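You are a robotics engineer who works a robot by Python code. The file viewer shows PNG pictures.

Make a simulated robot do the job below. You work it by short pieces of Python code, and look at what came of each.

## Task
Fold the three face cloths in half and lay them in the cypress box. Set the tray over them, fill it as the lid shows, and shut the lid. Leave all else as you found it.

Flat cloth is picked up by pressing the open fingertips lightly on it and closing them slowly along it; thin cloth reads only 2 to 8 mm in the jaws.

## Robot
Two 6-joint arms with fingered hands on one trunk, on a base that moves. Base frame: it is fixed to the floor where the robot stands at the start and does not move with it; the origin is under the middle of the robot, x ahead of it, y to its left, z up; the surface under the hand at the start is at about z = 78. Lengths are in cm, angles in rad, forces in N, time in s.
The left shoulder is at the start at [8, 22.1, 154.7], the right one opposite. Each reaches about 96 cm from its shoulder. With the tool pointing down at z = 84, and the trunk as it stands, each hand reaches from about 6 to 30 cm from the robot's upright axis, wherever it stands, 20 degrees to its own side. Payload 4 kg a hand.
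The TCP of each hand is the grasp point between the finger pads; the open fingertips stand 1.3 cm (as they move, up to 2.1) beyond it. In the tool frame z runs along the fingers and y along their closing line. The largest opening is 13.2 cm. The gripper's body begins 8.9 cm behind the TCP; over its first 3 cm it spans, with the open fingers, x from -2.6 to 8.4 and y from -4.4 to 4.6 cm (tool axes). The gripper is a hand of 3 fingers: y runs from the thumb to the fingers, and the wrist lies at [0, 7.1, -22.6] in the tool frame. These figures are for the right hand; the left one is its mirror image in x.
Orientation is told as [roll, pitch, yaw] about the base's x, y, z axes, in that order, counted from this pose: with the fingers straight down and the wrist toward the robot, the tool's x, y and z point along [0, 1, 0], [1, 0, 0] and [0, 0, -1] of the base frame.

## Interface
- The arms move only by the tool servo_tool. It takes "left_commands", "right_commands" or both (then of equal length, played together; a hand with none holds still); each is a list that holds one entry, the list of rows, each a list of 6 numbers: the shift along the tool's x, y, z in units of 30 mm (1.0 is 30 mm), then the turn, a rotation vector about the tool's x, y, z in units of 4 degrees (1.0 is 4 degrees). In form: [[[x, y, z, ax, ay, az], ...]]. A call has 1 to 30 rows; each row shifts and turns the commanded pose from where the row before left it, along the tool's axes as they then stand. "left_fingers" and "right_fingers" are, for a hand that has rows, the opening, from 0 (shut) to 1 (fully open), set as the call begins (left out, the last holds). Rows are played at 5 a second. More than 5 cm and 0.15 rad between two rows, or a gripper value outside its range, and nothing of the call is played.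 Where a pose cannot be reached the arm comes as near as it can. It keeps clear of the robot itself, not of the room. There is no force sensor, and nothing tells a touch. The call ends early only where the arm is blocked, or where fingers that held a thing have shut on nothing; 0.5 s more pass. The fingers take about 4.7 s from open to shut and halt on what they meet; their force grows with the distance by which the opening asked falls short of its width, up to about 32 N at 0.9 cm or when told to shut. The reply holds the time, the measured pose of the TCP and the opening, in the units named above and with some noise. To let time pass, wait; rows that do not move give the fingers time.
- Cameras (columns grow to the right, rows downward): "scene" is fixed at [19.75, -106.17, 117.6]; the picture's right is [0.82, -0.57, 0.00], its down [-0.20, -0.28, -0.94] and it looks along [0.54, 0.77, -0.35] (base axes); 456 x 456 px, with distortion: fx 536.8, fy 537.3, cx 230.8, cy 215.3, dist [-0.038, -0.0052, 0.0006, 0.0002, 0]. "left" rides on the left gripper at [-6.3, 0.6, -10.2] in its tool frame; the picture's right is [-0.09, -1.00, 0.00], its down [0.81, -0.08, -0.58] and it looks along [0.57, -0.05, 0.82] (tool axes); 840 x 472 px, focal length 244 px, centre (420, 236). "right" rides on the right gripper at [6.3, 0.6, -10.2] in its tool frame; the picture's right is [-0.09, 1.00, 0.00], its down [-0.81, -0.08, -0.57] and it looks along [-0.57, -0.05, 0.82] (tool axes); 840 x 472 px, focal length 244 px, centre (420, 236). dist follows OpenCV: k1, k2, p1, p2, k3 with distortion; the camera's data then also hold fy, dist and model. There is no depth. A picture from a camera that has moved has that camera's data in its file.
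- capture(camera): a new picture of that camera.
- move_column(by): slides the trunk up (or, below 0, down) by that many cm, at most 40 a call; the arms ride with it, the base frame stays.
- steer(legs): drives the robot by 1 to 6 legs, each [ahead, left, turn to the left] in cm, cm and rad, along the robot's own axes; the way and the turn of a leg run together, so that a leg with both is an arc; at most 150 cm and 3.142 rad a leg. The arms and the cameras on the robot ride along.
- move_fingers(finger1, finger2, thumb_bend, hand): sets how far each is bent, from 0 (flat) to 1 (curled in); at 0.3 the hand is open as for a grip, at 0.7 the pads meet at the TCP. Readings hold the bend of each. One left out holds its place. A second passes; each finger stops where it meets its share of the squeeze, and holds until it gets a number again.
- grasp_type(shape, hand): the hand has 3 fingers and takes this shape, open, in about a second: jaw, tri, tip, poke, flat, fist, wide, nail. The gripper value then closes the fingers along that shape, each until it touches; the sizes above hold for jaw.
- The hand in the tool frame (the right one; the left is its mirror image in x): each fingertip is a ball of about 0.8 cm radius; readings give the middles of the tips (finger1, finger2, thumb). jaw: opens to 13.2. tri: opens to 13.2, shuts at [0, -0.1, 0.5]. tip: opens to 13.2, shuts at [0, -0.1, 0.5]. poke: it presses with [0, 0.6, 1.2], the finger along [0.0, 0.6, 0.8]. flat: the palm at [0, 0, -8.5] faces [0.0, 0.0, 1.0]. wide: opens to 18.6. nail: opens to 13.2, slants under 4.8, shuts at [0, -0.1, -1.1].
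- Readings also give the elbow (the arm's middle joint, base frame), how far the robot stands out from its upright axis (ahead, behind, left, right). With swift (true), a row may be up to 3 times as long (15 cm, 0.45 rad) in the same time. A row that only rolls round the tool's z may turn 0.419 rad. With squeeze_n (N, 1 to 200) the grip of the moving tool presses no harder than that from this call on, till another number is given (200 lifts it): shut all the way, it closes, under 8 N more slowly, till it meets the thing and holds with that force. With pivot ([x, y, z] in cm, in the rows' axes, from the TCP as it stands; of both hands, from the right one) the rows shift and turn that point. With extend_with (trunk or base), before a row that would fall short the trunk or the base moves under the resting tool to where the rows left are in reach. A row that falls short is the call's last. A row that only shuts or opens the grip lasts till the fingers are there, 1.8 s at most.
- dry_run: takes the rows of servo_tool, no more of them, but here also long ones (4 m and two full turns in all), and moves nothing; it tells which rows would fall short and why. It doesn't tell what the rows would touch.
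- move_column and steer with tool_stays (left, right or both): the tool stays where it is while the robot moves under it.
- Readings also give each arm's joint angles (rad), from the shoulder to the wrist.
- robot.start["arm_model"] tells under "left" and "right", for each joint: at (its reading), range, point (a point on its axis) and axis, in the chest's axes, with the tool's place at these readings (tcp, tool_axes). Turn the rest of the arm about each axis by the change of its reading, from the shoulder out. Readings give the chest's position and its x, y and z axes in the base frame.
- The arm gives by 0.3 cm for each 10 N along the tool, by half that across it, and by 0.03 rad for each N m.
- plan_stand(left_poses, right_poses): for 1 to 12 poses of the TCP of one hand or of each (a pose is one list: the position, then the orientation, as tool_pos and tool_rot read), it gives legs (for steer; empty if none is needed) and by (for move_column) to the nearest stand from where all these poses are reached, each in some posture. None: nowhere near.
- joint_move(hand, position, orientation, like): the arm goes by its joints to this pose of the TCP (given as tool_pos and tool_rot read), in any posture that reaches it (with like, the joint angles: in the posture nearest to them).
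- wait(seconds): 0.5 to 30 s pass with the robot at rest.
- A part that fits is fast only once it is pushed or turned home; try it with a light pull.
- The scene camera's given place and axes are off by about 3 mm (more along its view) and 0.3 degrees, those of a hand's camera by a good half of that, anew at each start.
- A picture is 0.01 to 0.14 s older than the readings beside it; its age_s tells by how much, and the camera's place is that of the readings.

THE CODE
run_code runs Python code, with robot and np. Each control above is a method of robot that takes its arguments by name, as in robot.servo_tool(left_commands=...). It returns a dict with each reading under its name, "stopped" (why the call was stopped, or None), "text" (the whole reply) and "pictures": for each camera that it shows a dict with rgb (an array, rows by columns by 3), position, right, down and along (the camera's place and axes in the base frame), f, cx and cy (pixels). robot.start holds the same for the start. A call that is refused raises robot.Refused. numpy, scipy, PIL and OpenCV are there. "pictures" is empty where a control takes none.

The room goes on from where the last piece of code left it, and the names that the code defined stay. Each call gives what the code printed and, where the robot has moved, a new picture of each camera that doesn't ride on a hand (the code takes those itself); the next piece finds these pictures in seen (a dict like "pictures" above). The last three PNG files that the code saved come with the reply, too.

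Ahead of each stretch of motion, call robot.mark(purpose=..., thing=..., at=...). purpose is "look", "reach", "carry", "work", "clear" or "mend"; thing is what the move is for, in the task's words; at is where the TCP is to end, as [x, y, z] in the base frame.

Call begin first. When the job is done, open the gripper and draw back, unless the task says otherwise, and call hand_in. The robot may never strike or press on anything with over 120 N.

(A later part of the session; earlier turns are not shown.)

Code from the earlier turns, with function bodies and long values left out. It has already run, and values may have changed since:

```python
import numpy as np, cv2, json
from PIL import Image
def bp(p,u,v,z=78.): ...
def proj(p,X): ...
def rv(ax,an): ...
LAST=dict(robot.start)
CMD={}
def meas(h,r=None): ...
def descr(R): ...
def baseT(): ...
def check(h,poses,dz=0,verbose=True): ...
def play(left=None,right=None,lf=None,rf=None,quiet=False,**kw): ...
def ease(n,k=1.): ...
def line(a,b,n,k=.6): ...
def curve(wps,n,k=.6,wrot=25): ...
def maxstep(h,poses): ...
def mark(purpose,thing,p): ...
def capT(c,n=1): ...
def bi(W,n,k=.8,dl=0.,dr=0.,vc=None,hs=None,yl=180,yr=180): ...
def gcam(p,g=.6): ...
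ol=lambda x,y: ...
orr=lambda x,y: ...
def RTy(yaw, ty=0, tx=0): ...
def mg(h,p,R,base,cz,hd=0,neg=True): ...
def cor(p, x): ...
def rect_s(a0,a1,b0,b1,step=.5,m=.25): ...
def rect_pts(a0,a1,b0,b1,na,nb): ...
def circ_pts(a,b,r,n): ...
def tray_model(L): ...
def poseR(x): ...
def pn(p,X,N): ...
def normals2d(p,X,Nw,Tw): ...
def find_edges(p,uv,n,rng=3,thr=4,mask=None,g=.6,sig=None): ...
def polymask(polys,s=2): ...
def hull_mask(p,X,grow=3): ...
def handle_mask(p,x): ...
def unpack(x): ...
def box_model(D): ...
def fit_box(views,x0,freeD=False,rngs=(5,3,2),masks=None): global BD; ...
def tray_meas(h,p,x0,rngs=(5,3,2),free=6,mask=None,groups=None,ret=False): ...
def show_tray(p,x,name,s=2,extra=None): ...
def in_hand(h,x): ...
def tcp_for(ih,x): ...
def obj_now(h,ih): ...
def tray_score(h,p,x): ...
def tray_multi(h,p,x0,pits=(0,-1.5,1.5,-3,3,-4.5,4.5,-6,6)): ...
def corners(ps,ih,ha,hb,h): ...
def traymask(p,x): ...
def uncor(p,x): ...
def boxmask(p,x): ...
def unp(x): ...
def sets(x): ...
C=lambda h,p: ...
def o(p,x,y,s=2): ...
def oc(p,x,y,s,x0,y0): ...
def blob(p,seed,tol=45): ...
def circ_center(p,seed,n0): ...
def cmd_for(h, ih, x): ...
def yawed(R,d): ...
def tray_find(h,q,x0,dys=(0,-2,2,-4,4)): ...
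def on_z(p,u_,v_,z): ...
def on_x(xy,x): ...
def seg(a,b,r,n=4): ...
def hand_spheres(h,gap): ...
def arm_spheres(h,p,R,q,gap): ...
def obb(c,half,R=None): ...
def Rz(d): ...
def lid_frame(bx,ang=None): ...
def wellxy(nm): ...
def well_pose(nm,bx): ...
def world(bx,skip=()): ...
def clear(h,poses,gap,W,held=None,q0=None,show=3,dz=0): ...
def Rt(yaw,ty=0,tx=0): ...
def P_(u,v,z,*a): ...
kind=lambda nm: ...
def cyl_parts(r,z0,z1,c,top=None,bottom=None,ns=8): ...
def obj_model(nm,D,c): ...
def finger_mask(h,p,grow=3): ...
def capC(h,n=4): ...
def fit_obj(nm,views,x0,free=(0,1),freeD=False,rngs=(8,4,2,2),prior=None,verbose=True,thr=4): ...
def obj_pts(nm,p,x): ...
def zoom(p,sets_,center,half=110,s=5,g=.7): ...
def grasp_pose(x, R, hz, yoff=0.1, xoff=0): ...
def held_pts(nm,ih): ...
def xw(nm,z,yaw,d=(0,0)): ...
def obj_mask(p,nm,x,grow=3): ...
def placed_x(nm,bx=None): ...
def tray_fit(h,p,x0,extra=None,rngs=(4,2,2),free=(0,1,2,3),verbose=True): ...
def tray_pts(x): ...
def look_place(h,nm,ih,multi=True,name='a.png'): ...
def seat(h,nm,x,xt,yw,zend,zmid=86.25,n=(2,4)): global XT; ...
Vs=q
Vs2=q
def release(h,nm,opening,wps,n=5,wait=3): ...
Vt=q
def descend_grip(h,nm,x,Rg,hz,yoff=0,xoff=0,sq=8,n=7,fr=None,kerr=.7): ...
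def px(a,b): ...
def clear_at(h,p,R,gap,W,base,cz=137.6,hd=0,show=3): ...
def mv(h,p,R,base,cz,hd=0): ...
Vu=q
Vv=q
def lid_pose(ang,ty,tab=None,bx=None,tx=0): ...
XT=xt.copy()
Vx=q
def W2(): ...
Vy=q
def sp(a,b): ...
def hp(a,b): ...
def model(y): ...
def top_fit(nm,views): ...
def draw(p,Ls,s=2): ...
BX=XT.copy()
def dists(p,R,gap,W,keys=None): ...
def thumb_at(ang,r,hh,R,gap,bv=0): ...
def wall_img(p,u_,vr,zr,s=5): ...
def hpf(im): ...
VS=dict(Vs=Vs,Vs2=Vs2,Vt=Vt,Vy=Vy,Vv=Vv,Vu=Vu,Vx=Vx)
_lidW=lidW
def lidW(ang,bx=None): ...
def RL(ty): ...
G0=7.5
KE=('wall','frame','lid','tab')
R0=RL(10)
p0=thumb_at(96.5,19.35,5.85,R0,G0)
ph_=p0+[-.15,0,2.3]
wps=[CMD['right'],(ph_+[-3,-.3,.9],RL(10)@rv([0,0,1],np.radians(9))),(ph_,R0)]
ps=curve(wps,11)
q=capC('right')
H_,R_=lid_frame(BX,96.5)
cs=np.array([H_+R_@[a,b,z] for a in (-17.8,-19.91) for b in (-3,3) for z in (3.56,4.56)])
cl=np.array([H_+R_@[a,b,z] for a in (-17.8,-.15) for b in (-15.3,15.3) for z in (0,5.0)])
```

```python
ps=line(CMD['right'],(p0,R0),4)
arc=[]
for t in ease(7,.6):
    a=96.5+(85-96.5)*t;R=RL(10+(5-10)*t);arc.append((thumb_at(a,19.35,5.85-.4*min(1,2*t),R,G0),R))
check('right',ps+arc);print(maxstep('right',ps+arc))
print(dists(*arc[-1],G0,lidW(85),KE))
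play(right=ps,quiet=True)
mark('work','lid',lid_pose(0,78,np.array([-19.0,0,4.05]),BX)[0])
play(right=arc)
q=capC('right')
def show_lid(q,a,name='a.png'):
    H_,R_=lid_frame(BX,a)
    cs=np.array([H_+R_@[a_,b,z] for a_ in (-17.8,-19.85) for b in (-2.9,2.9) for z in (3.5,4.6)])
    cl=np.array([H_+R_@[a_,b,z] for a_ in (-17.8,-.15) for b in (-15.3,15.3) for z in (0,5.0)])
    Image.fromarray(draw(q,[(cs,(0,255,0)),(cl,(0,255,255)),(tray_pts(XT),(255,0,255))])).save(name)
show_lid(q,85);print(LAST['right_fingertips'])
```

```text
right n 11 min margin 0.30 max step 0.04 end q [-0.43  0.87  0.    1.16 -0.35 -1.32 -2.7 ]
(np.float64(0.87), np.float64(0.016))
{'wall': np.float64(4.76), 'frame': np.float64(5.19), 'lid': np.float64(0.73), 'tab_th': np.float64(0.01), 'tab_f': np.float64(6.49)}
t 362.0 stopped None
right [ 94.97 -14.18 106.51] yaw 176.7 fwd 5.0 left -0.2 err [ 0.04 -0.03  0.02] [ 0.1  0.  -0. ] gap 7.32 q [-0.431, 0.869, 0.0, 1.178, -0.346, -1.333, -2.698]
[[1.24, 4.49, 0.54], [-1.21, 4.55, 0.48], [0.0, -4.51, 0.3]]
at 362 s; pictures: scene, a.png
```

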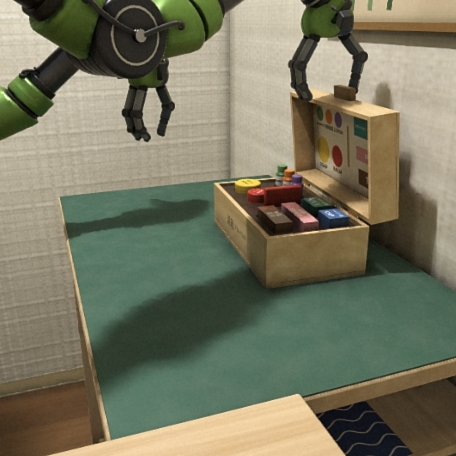

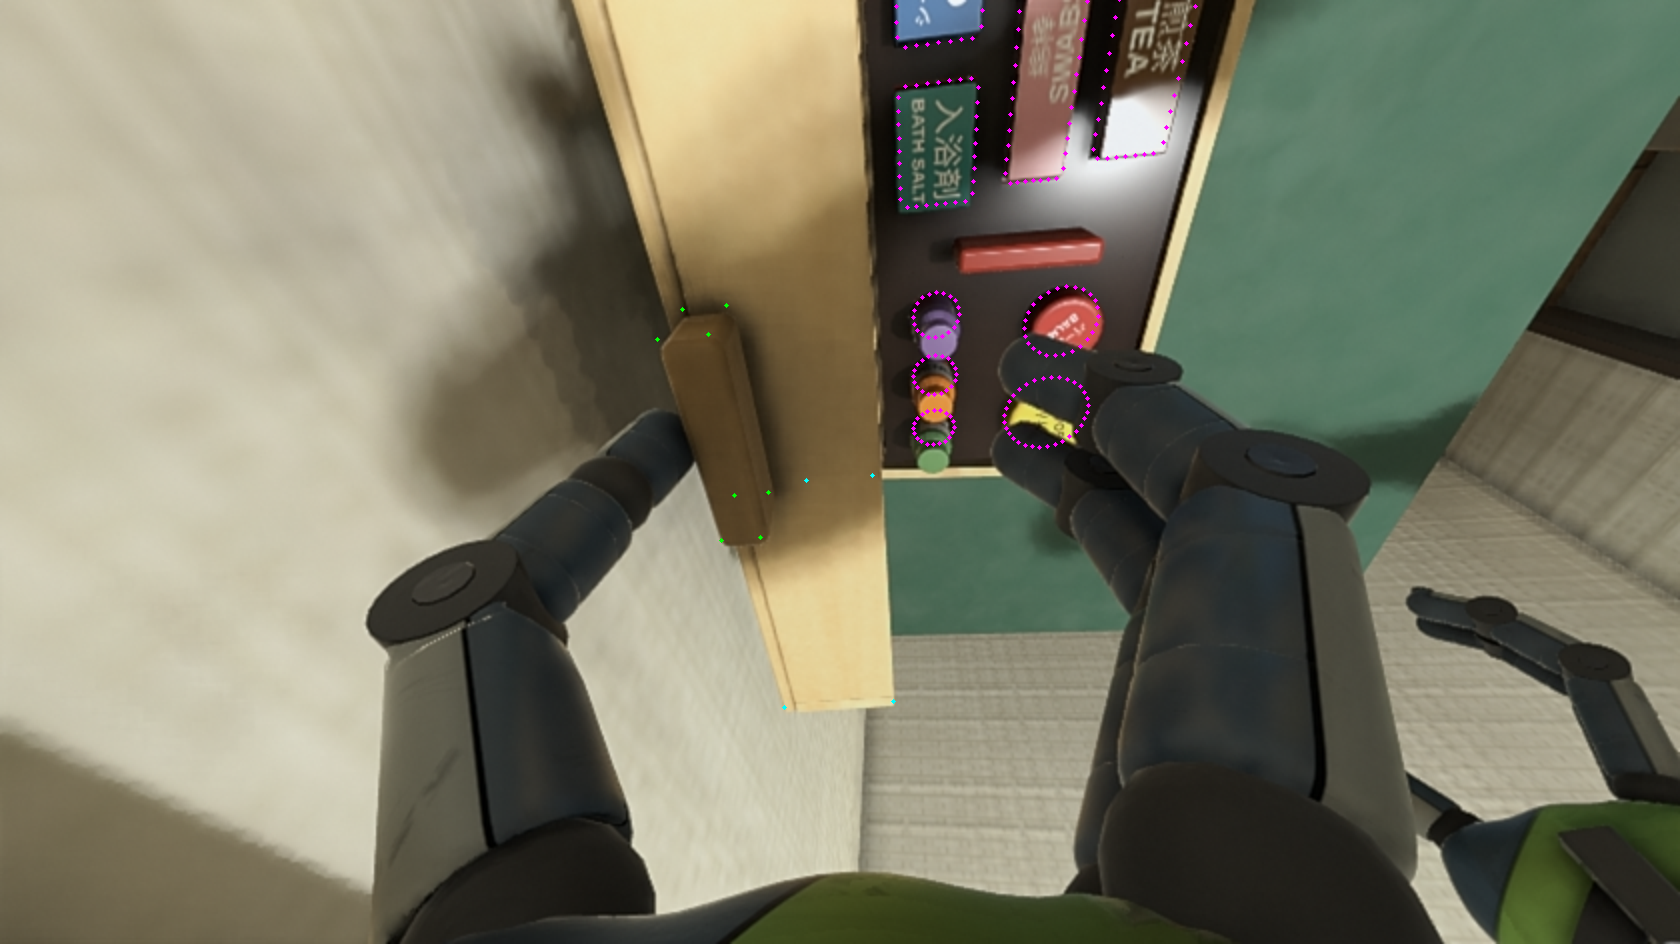

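```python
G1=1.8
def lp(a,ty,r=19.15,hh=4.05): return lid_pose(a,ty,np.array([-r,0,hh]),BX)
ps=line(CMD['right'],lp(76,14,19.25),10,.3)
from scipy.optimize import brentq
for i,(p,R) in enumerate(ps):
    g=max(G1,7.4-.56*(i+1));th=p+R@[0,-(g/2+.9),.45]
    f=lambda a:(lid_frame(BX,a)[1].T@(th-lid_frame(BX,a)[0]))[2]-5.42
    a=brentq(f,50,100);d=dists(p,R,g,lidW(a),('lid','tab'));print(i,round(g,1),round(a,1),{k:float(v) for k,v in d.items()},(lid_frame(BX,a)[1].T@(th-lid_frame(BX,a)[0])).round(2))
play(right=ps+[ps[-1]],rf=G1/13.2)
q=capC('right');show_lid(q,76.5);print(LAST['right_fingertips'])
```

```text
0 6.8 84.1 {'lid': 0.72, 'tab_th': -0.02, 'tab_f': 5.86} [-19.35  -0.     5.42]
1 6.3 83.4 {'lid': 0.74, 'tab_th': -0.02, 'tab_f': 5.3} [-19.36  -0.     5.42]
2 5.7 82.6 {'lid': 0.75, 'tab_th': -0.02, 'tab_f': 4.74} [-19.38  -0.     5.42]
3 5.2 81.8 {'lid': 0.77, 'tab_th': -0.02, 'tab_f': 4.18} [-19.4   -0.     5.42]
4 4.6 81.0 {'lid': 0.79, 'tab_th': -0.02, 'tab_f': 3.62} [-19.41   0.     5.42]
5 4.0 80.2 {'lid': 0.76, 'tab_th': -0.02, 'tab_f': 3.06} [-19.43   0.     5.42]
6 3.5 79.5 {'lid': 0.72, 'tab_th': -0.02, 'tab_f': 2.5} [-19.43   0.     5.42]
7 2.9 78.7 {'lid': 0.7, 'tab_th': -0.02, 'tab_f': 1.94} [-19.42   0.     5.42]
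8 2.4 77.9 {'lid': 0.69, 'tab_th': -0.02, 'tab_f': 1.38} [-19.4    0.     5.42]
9 1.8 77.1 {'lid': 0.67, 'tab_th': -0.02, 'tab_f': 0.82} [-19.36   0.     5.42]
t 365.0 stopped None
right [ 95.01 -14.2  106.83] yaw 176.8 fwd 13.9 left -1.1 err [ 0.03 -0.05  0.05] [-0.3  0.1  0. ] gap 1.63 q [-0.457, 0.775, 0.0, 1.318, -0.433, -1.246, -2.679]
[[1.28, 0.72, 0.39], [-1.22, 0.57, 0.38], [0.07, -2.32, 0.32]]
at 365 s; pictures: scene, a.png
```

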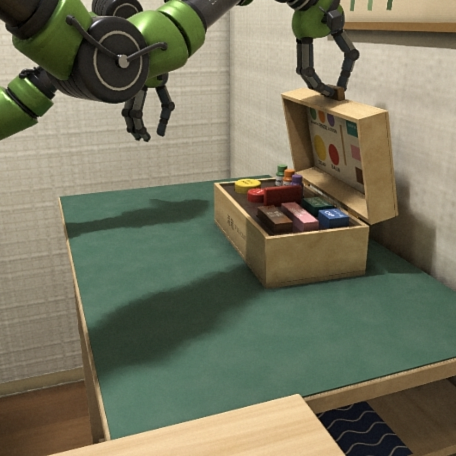

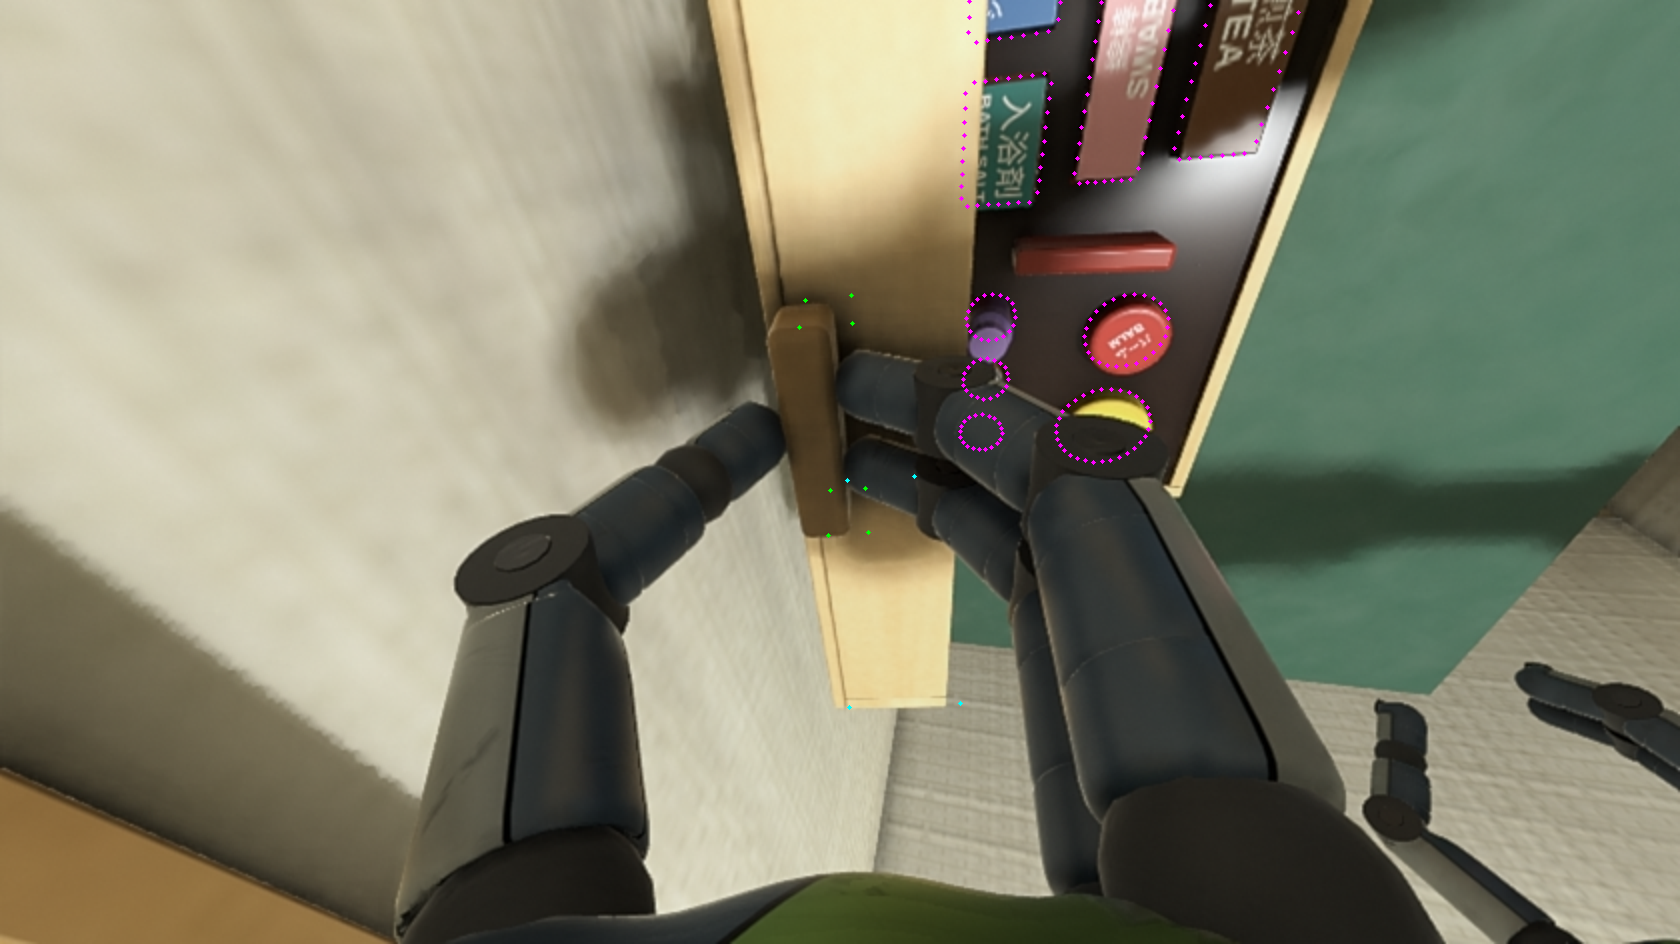

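```python
pm,Rm_=meas('right');tp=np.array(LAST['right_fingertips']);ct=((tp[0]+tp[1])/2+tp[2])/2;print(ct)
cw=pm+Rm_@ct
f=lambda a:(lid_frame(BX,a)[1].T@(cw-lid_frame(BX,a)[0]))[2]-4.05
a0=brentq(f,50,100);loc=lid_frame(BX,a0)[1].T@(cw-lid_frame(BX,a0)[0]);print(a0,loc)
def lq(a,r):
    t=(a0-a)/a0;R=RL(14+(77-14)*t);H_,R_=lid_frame(BX,a);return H_+R_@[-r,loc[1],4.05]-R@ct,R
arc=[lq(a0+(7-a0)*t,-loc[0]+(19.1+loc[0])*t) for t in ease(26,.5)]
print(maxstep('right',arc));qs=check('right',arc+[lq(0,19.1)])
Wc={k:v for k,v in world(BX).items() if k in('table','rimf','tray')}
clear('right',arc+[lq(0,19.1),lq(-2,19.1)],1.6,Wc)
for a in (60,30,7,0): print(a,dists(*lq(a,19.1),1.4,lidW(a),('lid','rimf')))
# distance to the left arm
SL,_=arm_spheres('left',*CMD['left'],np.array(LAST['left_joint angles']),3.7)
print(min((np.linalg.norm(S_[:,None,:3]-SL[None,:,:3],axis=2)-S_[:,None,3]-SL[None,:,3]).min() for S_ in [arm_spheres('right',p,R,q_,1.6)[0] for (p,R),q_ in zip(arc,qs)]))
```

```text
[ 0.05   -0.8375  0.3525]
78.4557138500898 [-19.57510964  -0.09563822   4.05      ]
(np.float64(1.19), np.float64(0.048))
right n 27 min margin 0.33 max step 0.18 end q [-0.85  0.03  0.    1.29 -2.26 -1.14 -0.99]
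right margin 0.33 [(1.31, 'rimf', 'f2tip', 27), (1.67, 'tray', 'f2tip', 27), (2.57, 'table', 'wrist', 27)]
60 {'rimf': np.float64(18.19), 'lid': np.float64(0.31)}
30 {'rimf': np.float64(9.83), 'lid': np.float64(0.23)}
7 {'rimf': np.float64(3.47), 'lid': np.float64(0.17)}
0 {'rimf': np.float64(1.71), 'lid': np.float64(0.15)}
4.526585385295577
at 365 s; pictures: none, as the robot has not moved
```

```python
arc=[lq(a0+(6-a0)*t,-loc[0]+(19.27+loc[0])*min(1,2.5*t)) for t in ease(26,.5)]
pl=line(CMD['left'],(np.array([63,17,98.]),Rt(-133,0,0)),12);check('left',pl)
play(right=arc,left=pl)
q=capC('right');show_lid(q,6);print(LAST['right_fingertips'])
```

```text
left n 12 min margin 0.23 max step 0.03 end q [ 0.24 -0.01  0.    2.33 -0.36 -1.69 -2.73]
t 371.2 stopped None
left [63.   16.95 98.01] yaw -133.3 fwd 0.2 left -0.2 err [ 0.   -0.05  0.01] [-0.2 -0.2 -0.3] gap 3.74 q [0.257, -0.017, 0.0, 2.34, -0.349, -1.695, -2.737]
right [ 76.56 -13.17  92.12] yaw 177.2 fwd 72.1 left -9.4 err [ 0.01 -0.03  0.07] [-0.1  0.1  0.2] gap 1.82 q [-0.853, 0.003, 0.0, 1.45, -2.117, -1.019, -1.162]
[[1.24, 1.72, 0.42], [-1.2, 1.72, 0.51], [0.0, -1.81, 0.44]]
at 371 s; pictures: scene, a.png
```

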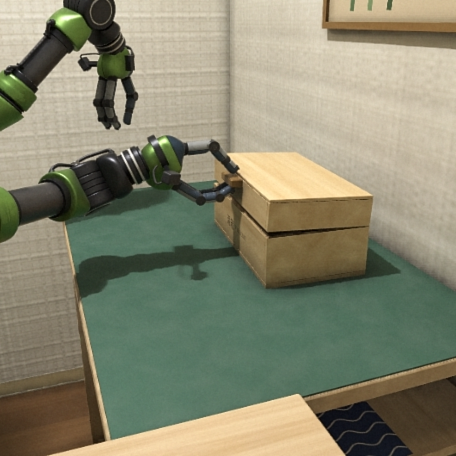

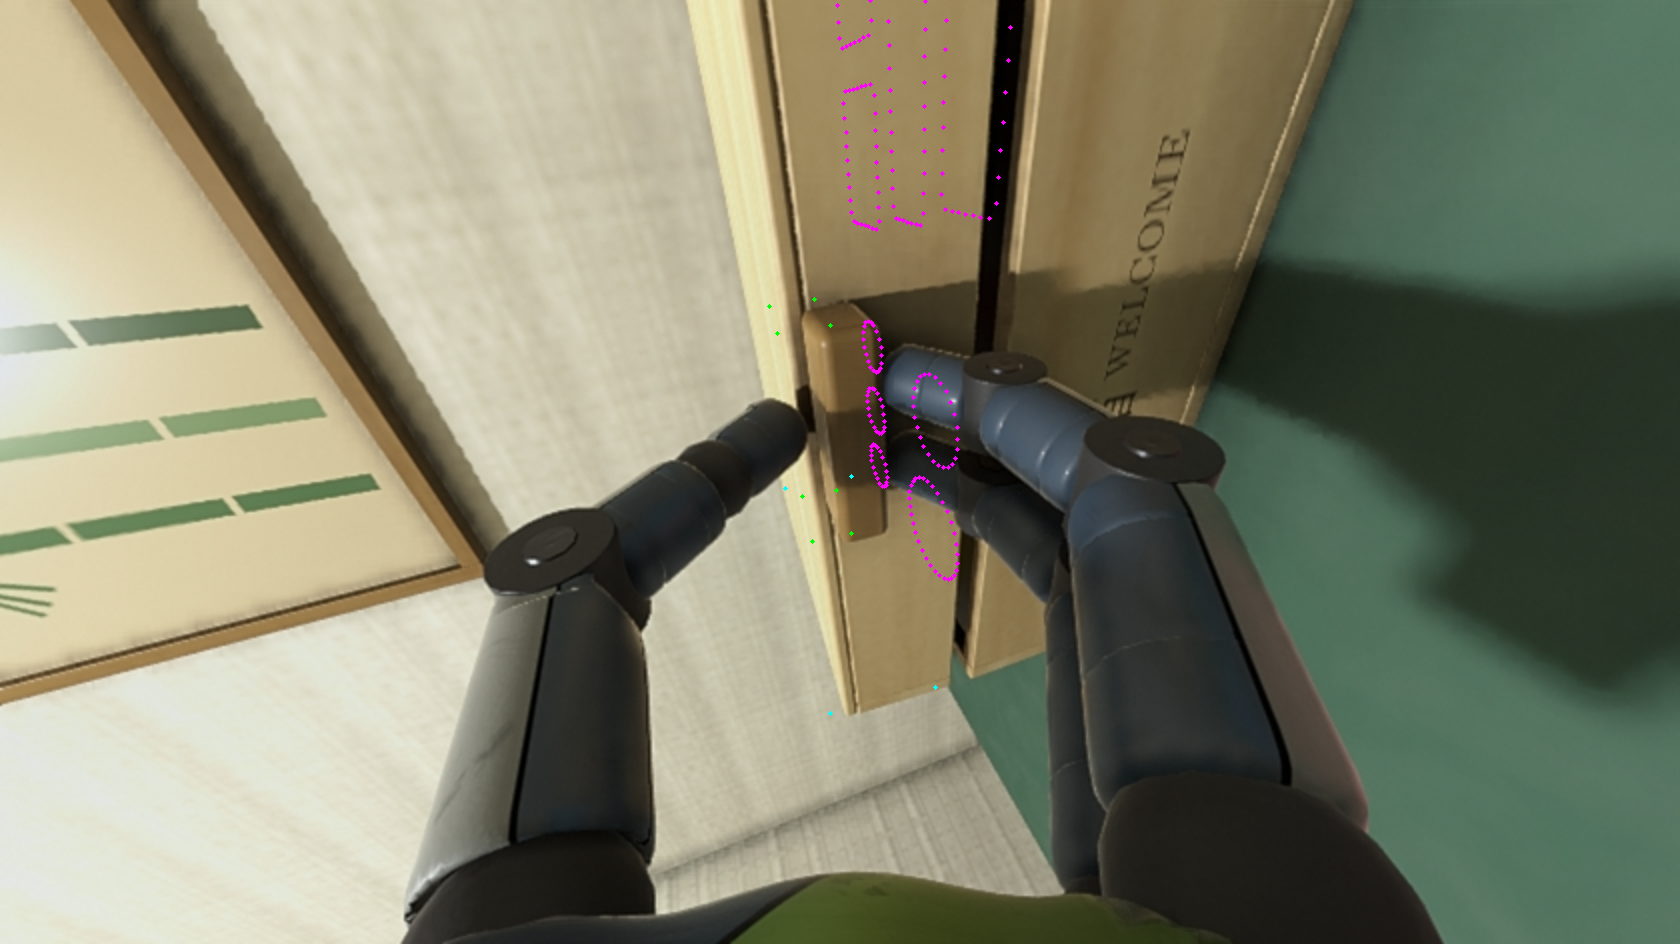

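```python
pm,Rm_=meas('right');tp=np.array(LAST['right_fingertips']);H0,R0_=lid_frame(BX,0)
print(((tp@Rm_.T+pm-H0)@R0_).round(2))
R=RL(75);p=H0+R0_@[-18.95,loc[1],5.15]-R@tp[2]
print(((tp@R.T+p-H0)@R0_).round(2),p-CMD['right'][0])
ps=line(CMD['right'],(p,R),7)
clear('right',ps,1.8,Wc)
play(right=ps)
q=capC('right');show_lid(q,0);print(LAST['right_fingertips'])
```

```text
[[-19.45  -1.31   3.66]
 [-19.37   1.13   3.62]
 [-18.35  -0.06   7.01]]
[[-19.88  -1.34   1.75]
 [-19.8    1.1    1.72]
 [-18.95  -0.1    5.15]] [-0.51253246 -0.0207854  -1.83705771]
right margin 0.65 [(1.95, 'rimf', 'f1tip', 6), (2.39, 'tray', 'f1tip', 6), (4.8, 'table', 'wrist', 6)]
t 373.3 stopped None
right [ 76.03 -13.21  90.34] yaw 176.8 fwd 74.8 left -11.2 err [-0.01 -0.04  0.12] [0.  0.2 0.2] gap 1.92 q [-0.862, 0.016, 0.0, 1.349, -2.201, -1.098, -1.056]
[[1.24, 1.72, 0.42], [-1.2, 1.72, 0.51], [0.03, -2.02, 0.41]]
at 373 s; pictures: scene, a.png
```

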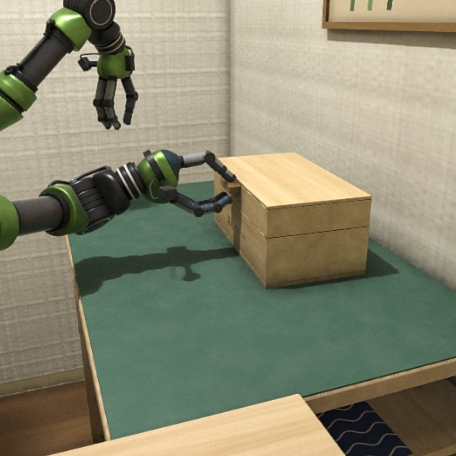

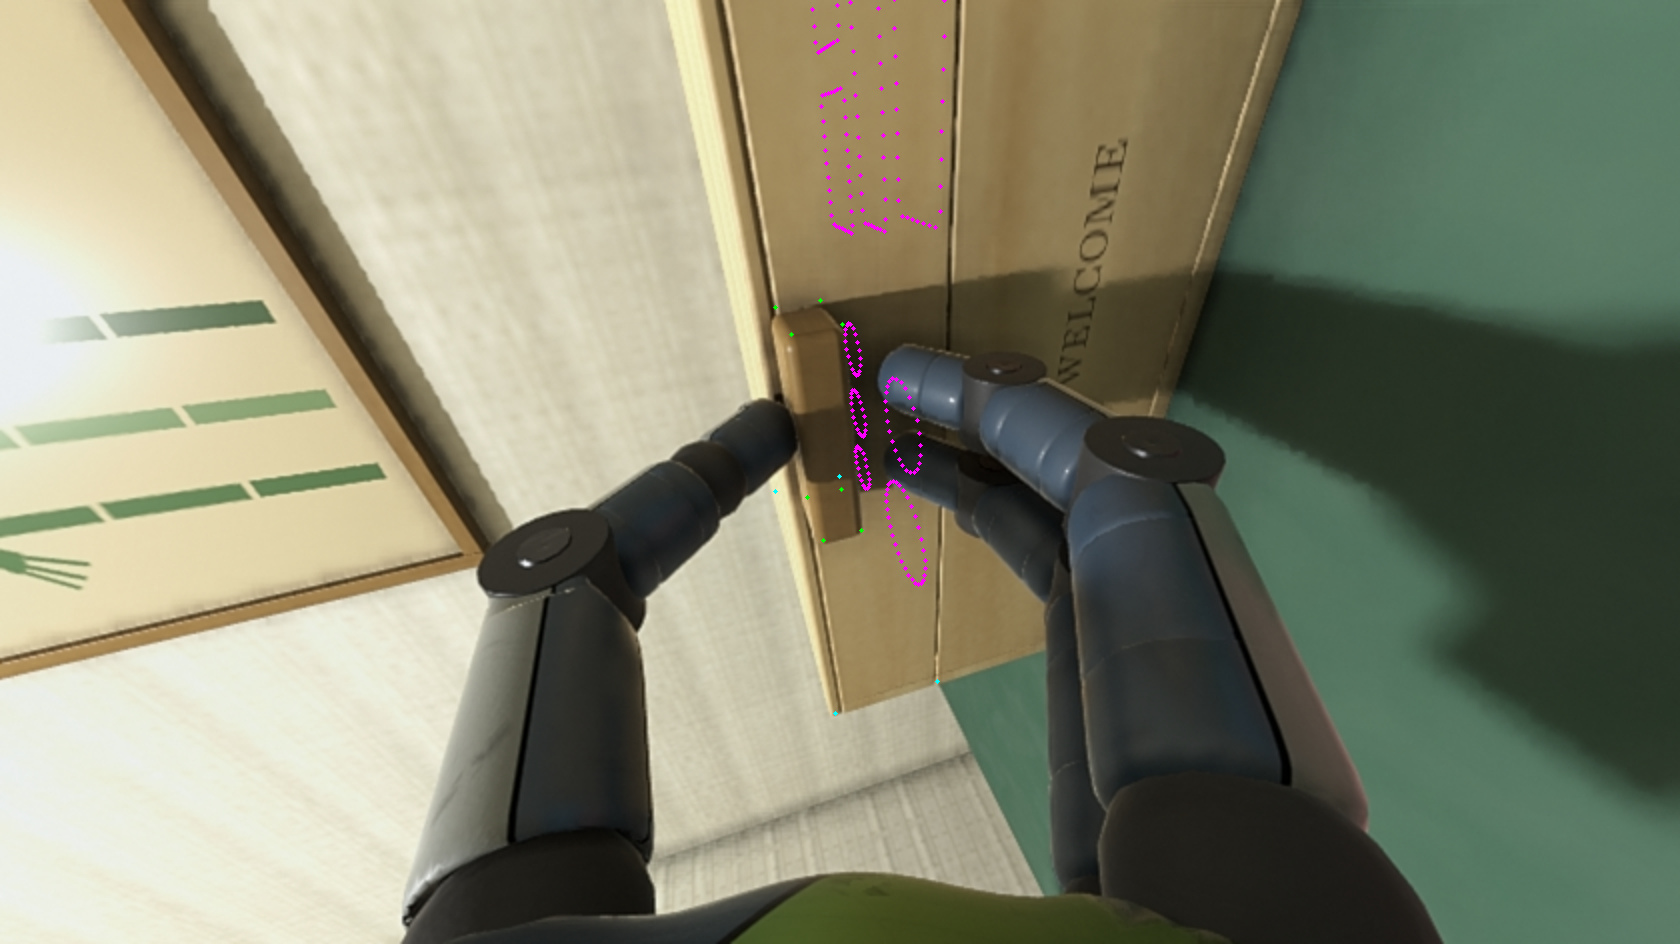

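```python
p,R=CMD['right']
wps=[(p,R),(p+[-3,0,.4],R),(p+[-8,-2,3.5],RL(68)),(p+[-12,-6,9],RL(56))]
ps=[(p,R)]+curve(wps,12);print(maxstep('right',ps));check('right',ps);clear('right',ps,np.minimum(2+.6*np.arange(13),8),Wc)
mark('clear','lid',wps[-1][0])
play(right=ps,rf=0.62)
q=capC('right');show_lid(q,0)
S=capT('scene',6)
Image.fromarray(cv2.resize(S['rgb'][130:310,190:410].astype(np.uint8),None,fx=4,fy=4,interpolation=cv2.INTER_CUBIC)).save('b.png')
print('box shift',np.hypot(XT[0]-87.0,XT[1]+10.5).round(2),XT[3])
```

```text
(np.float64(1.93), np.float64(0.047))
right n 13 min margin 0.41 max step 0.10 end q [-1.02 -0.33  0.    2.15 -1.55 -1.06 -1.8 ]
right margin 0.41 [(1.91, 'rimf', 'f2tip', 0), (2.33, 'tray', 'f2tip', 0), (4.8, 'table', 'wrist', 0)]
t 377.2 stopped None
right [ 64.09 -19.25  99.33] yaw 177.1 fwd 55.8 left -4.5 err [ 0.05 -0.08  0.11] [-0.1  0.2  0.3] gap 8.3 q [-1.031, -0.323, 0.0, 2.159, -1.543, -1.072, -1.819]
box shift 3.2 -93.27145131623293
at 377 s; pictures: scene, a.png, b.png
```

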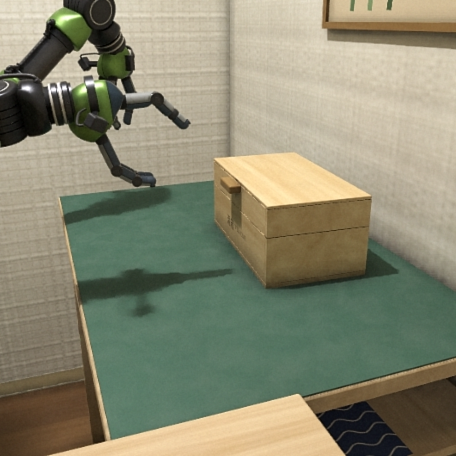

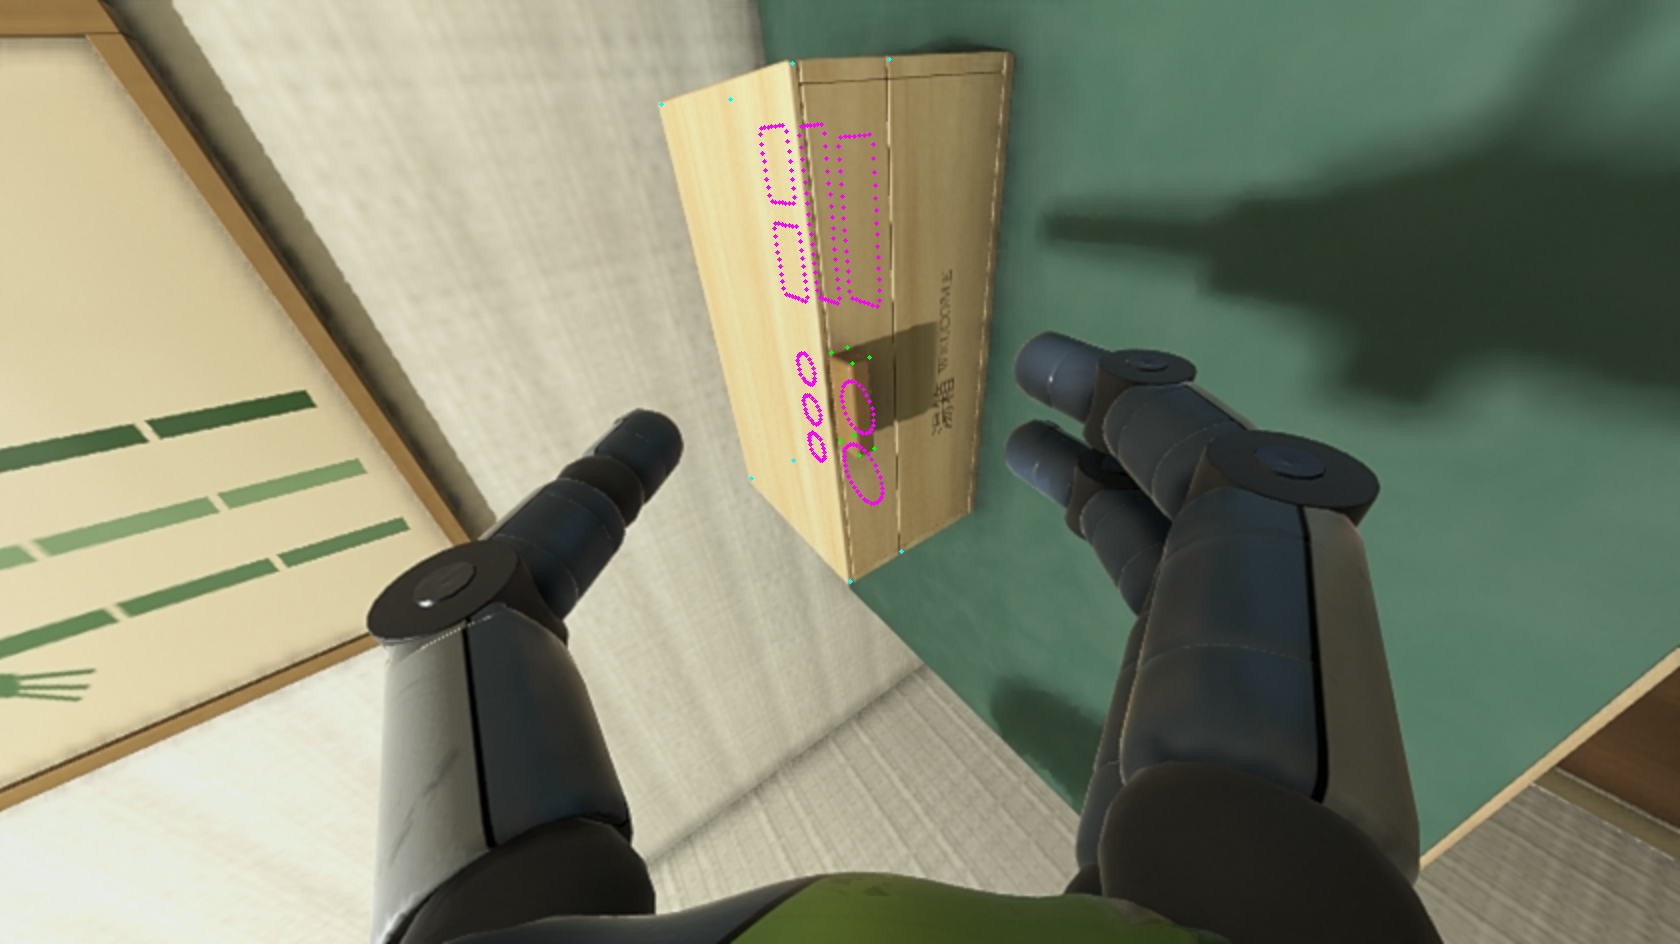

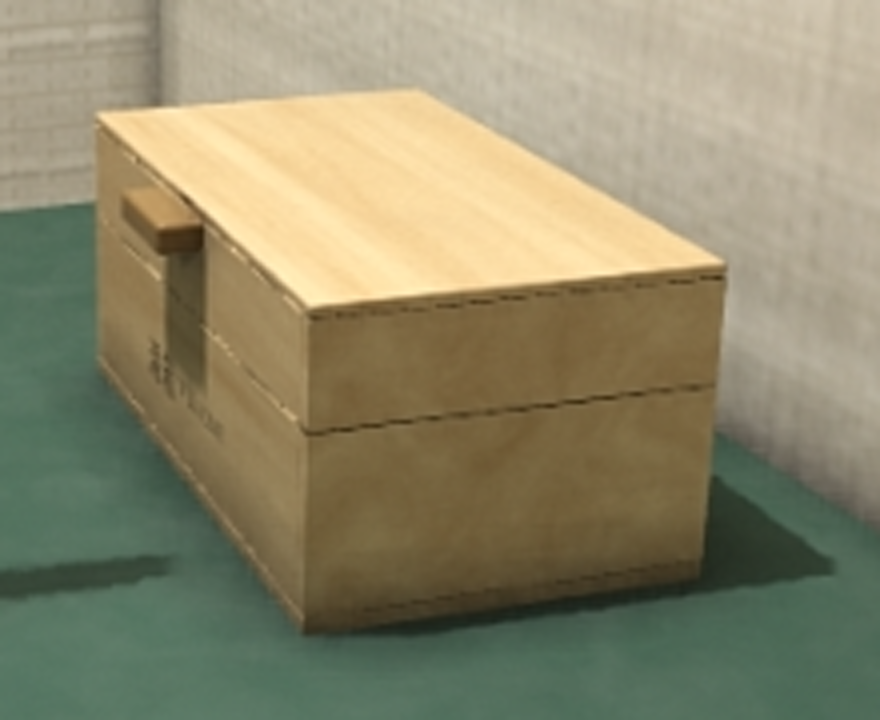

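Request:
hand_in()

```text
Handed in.
```

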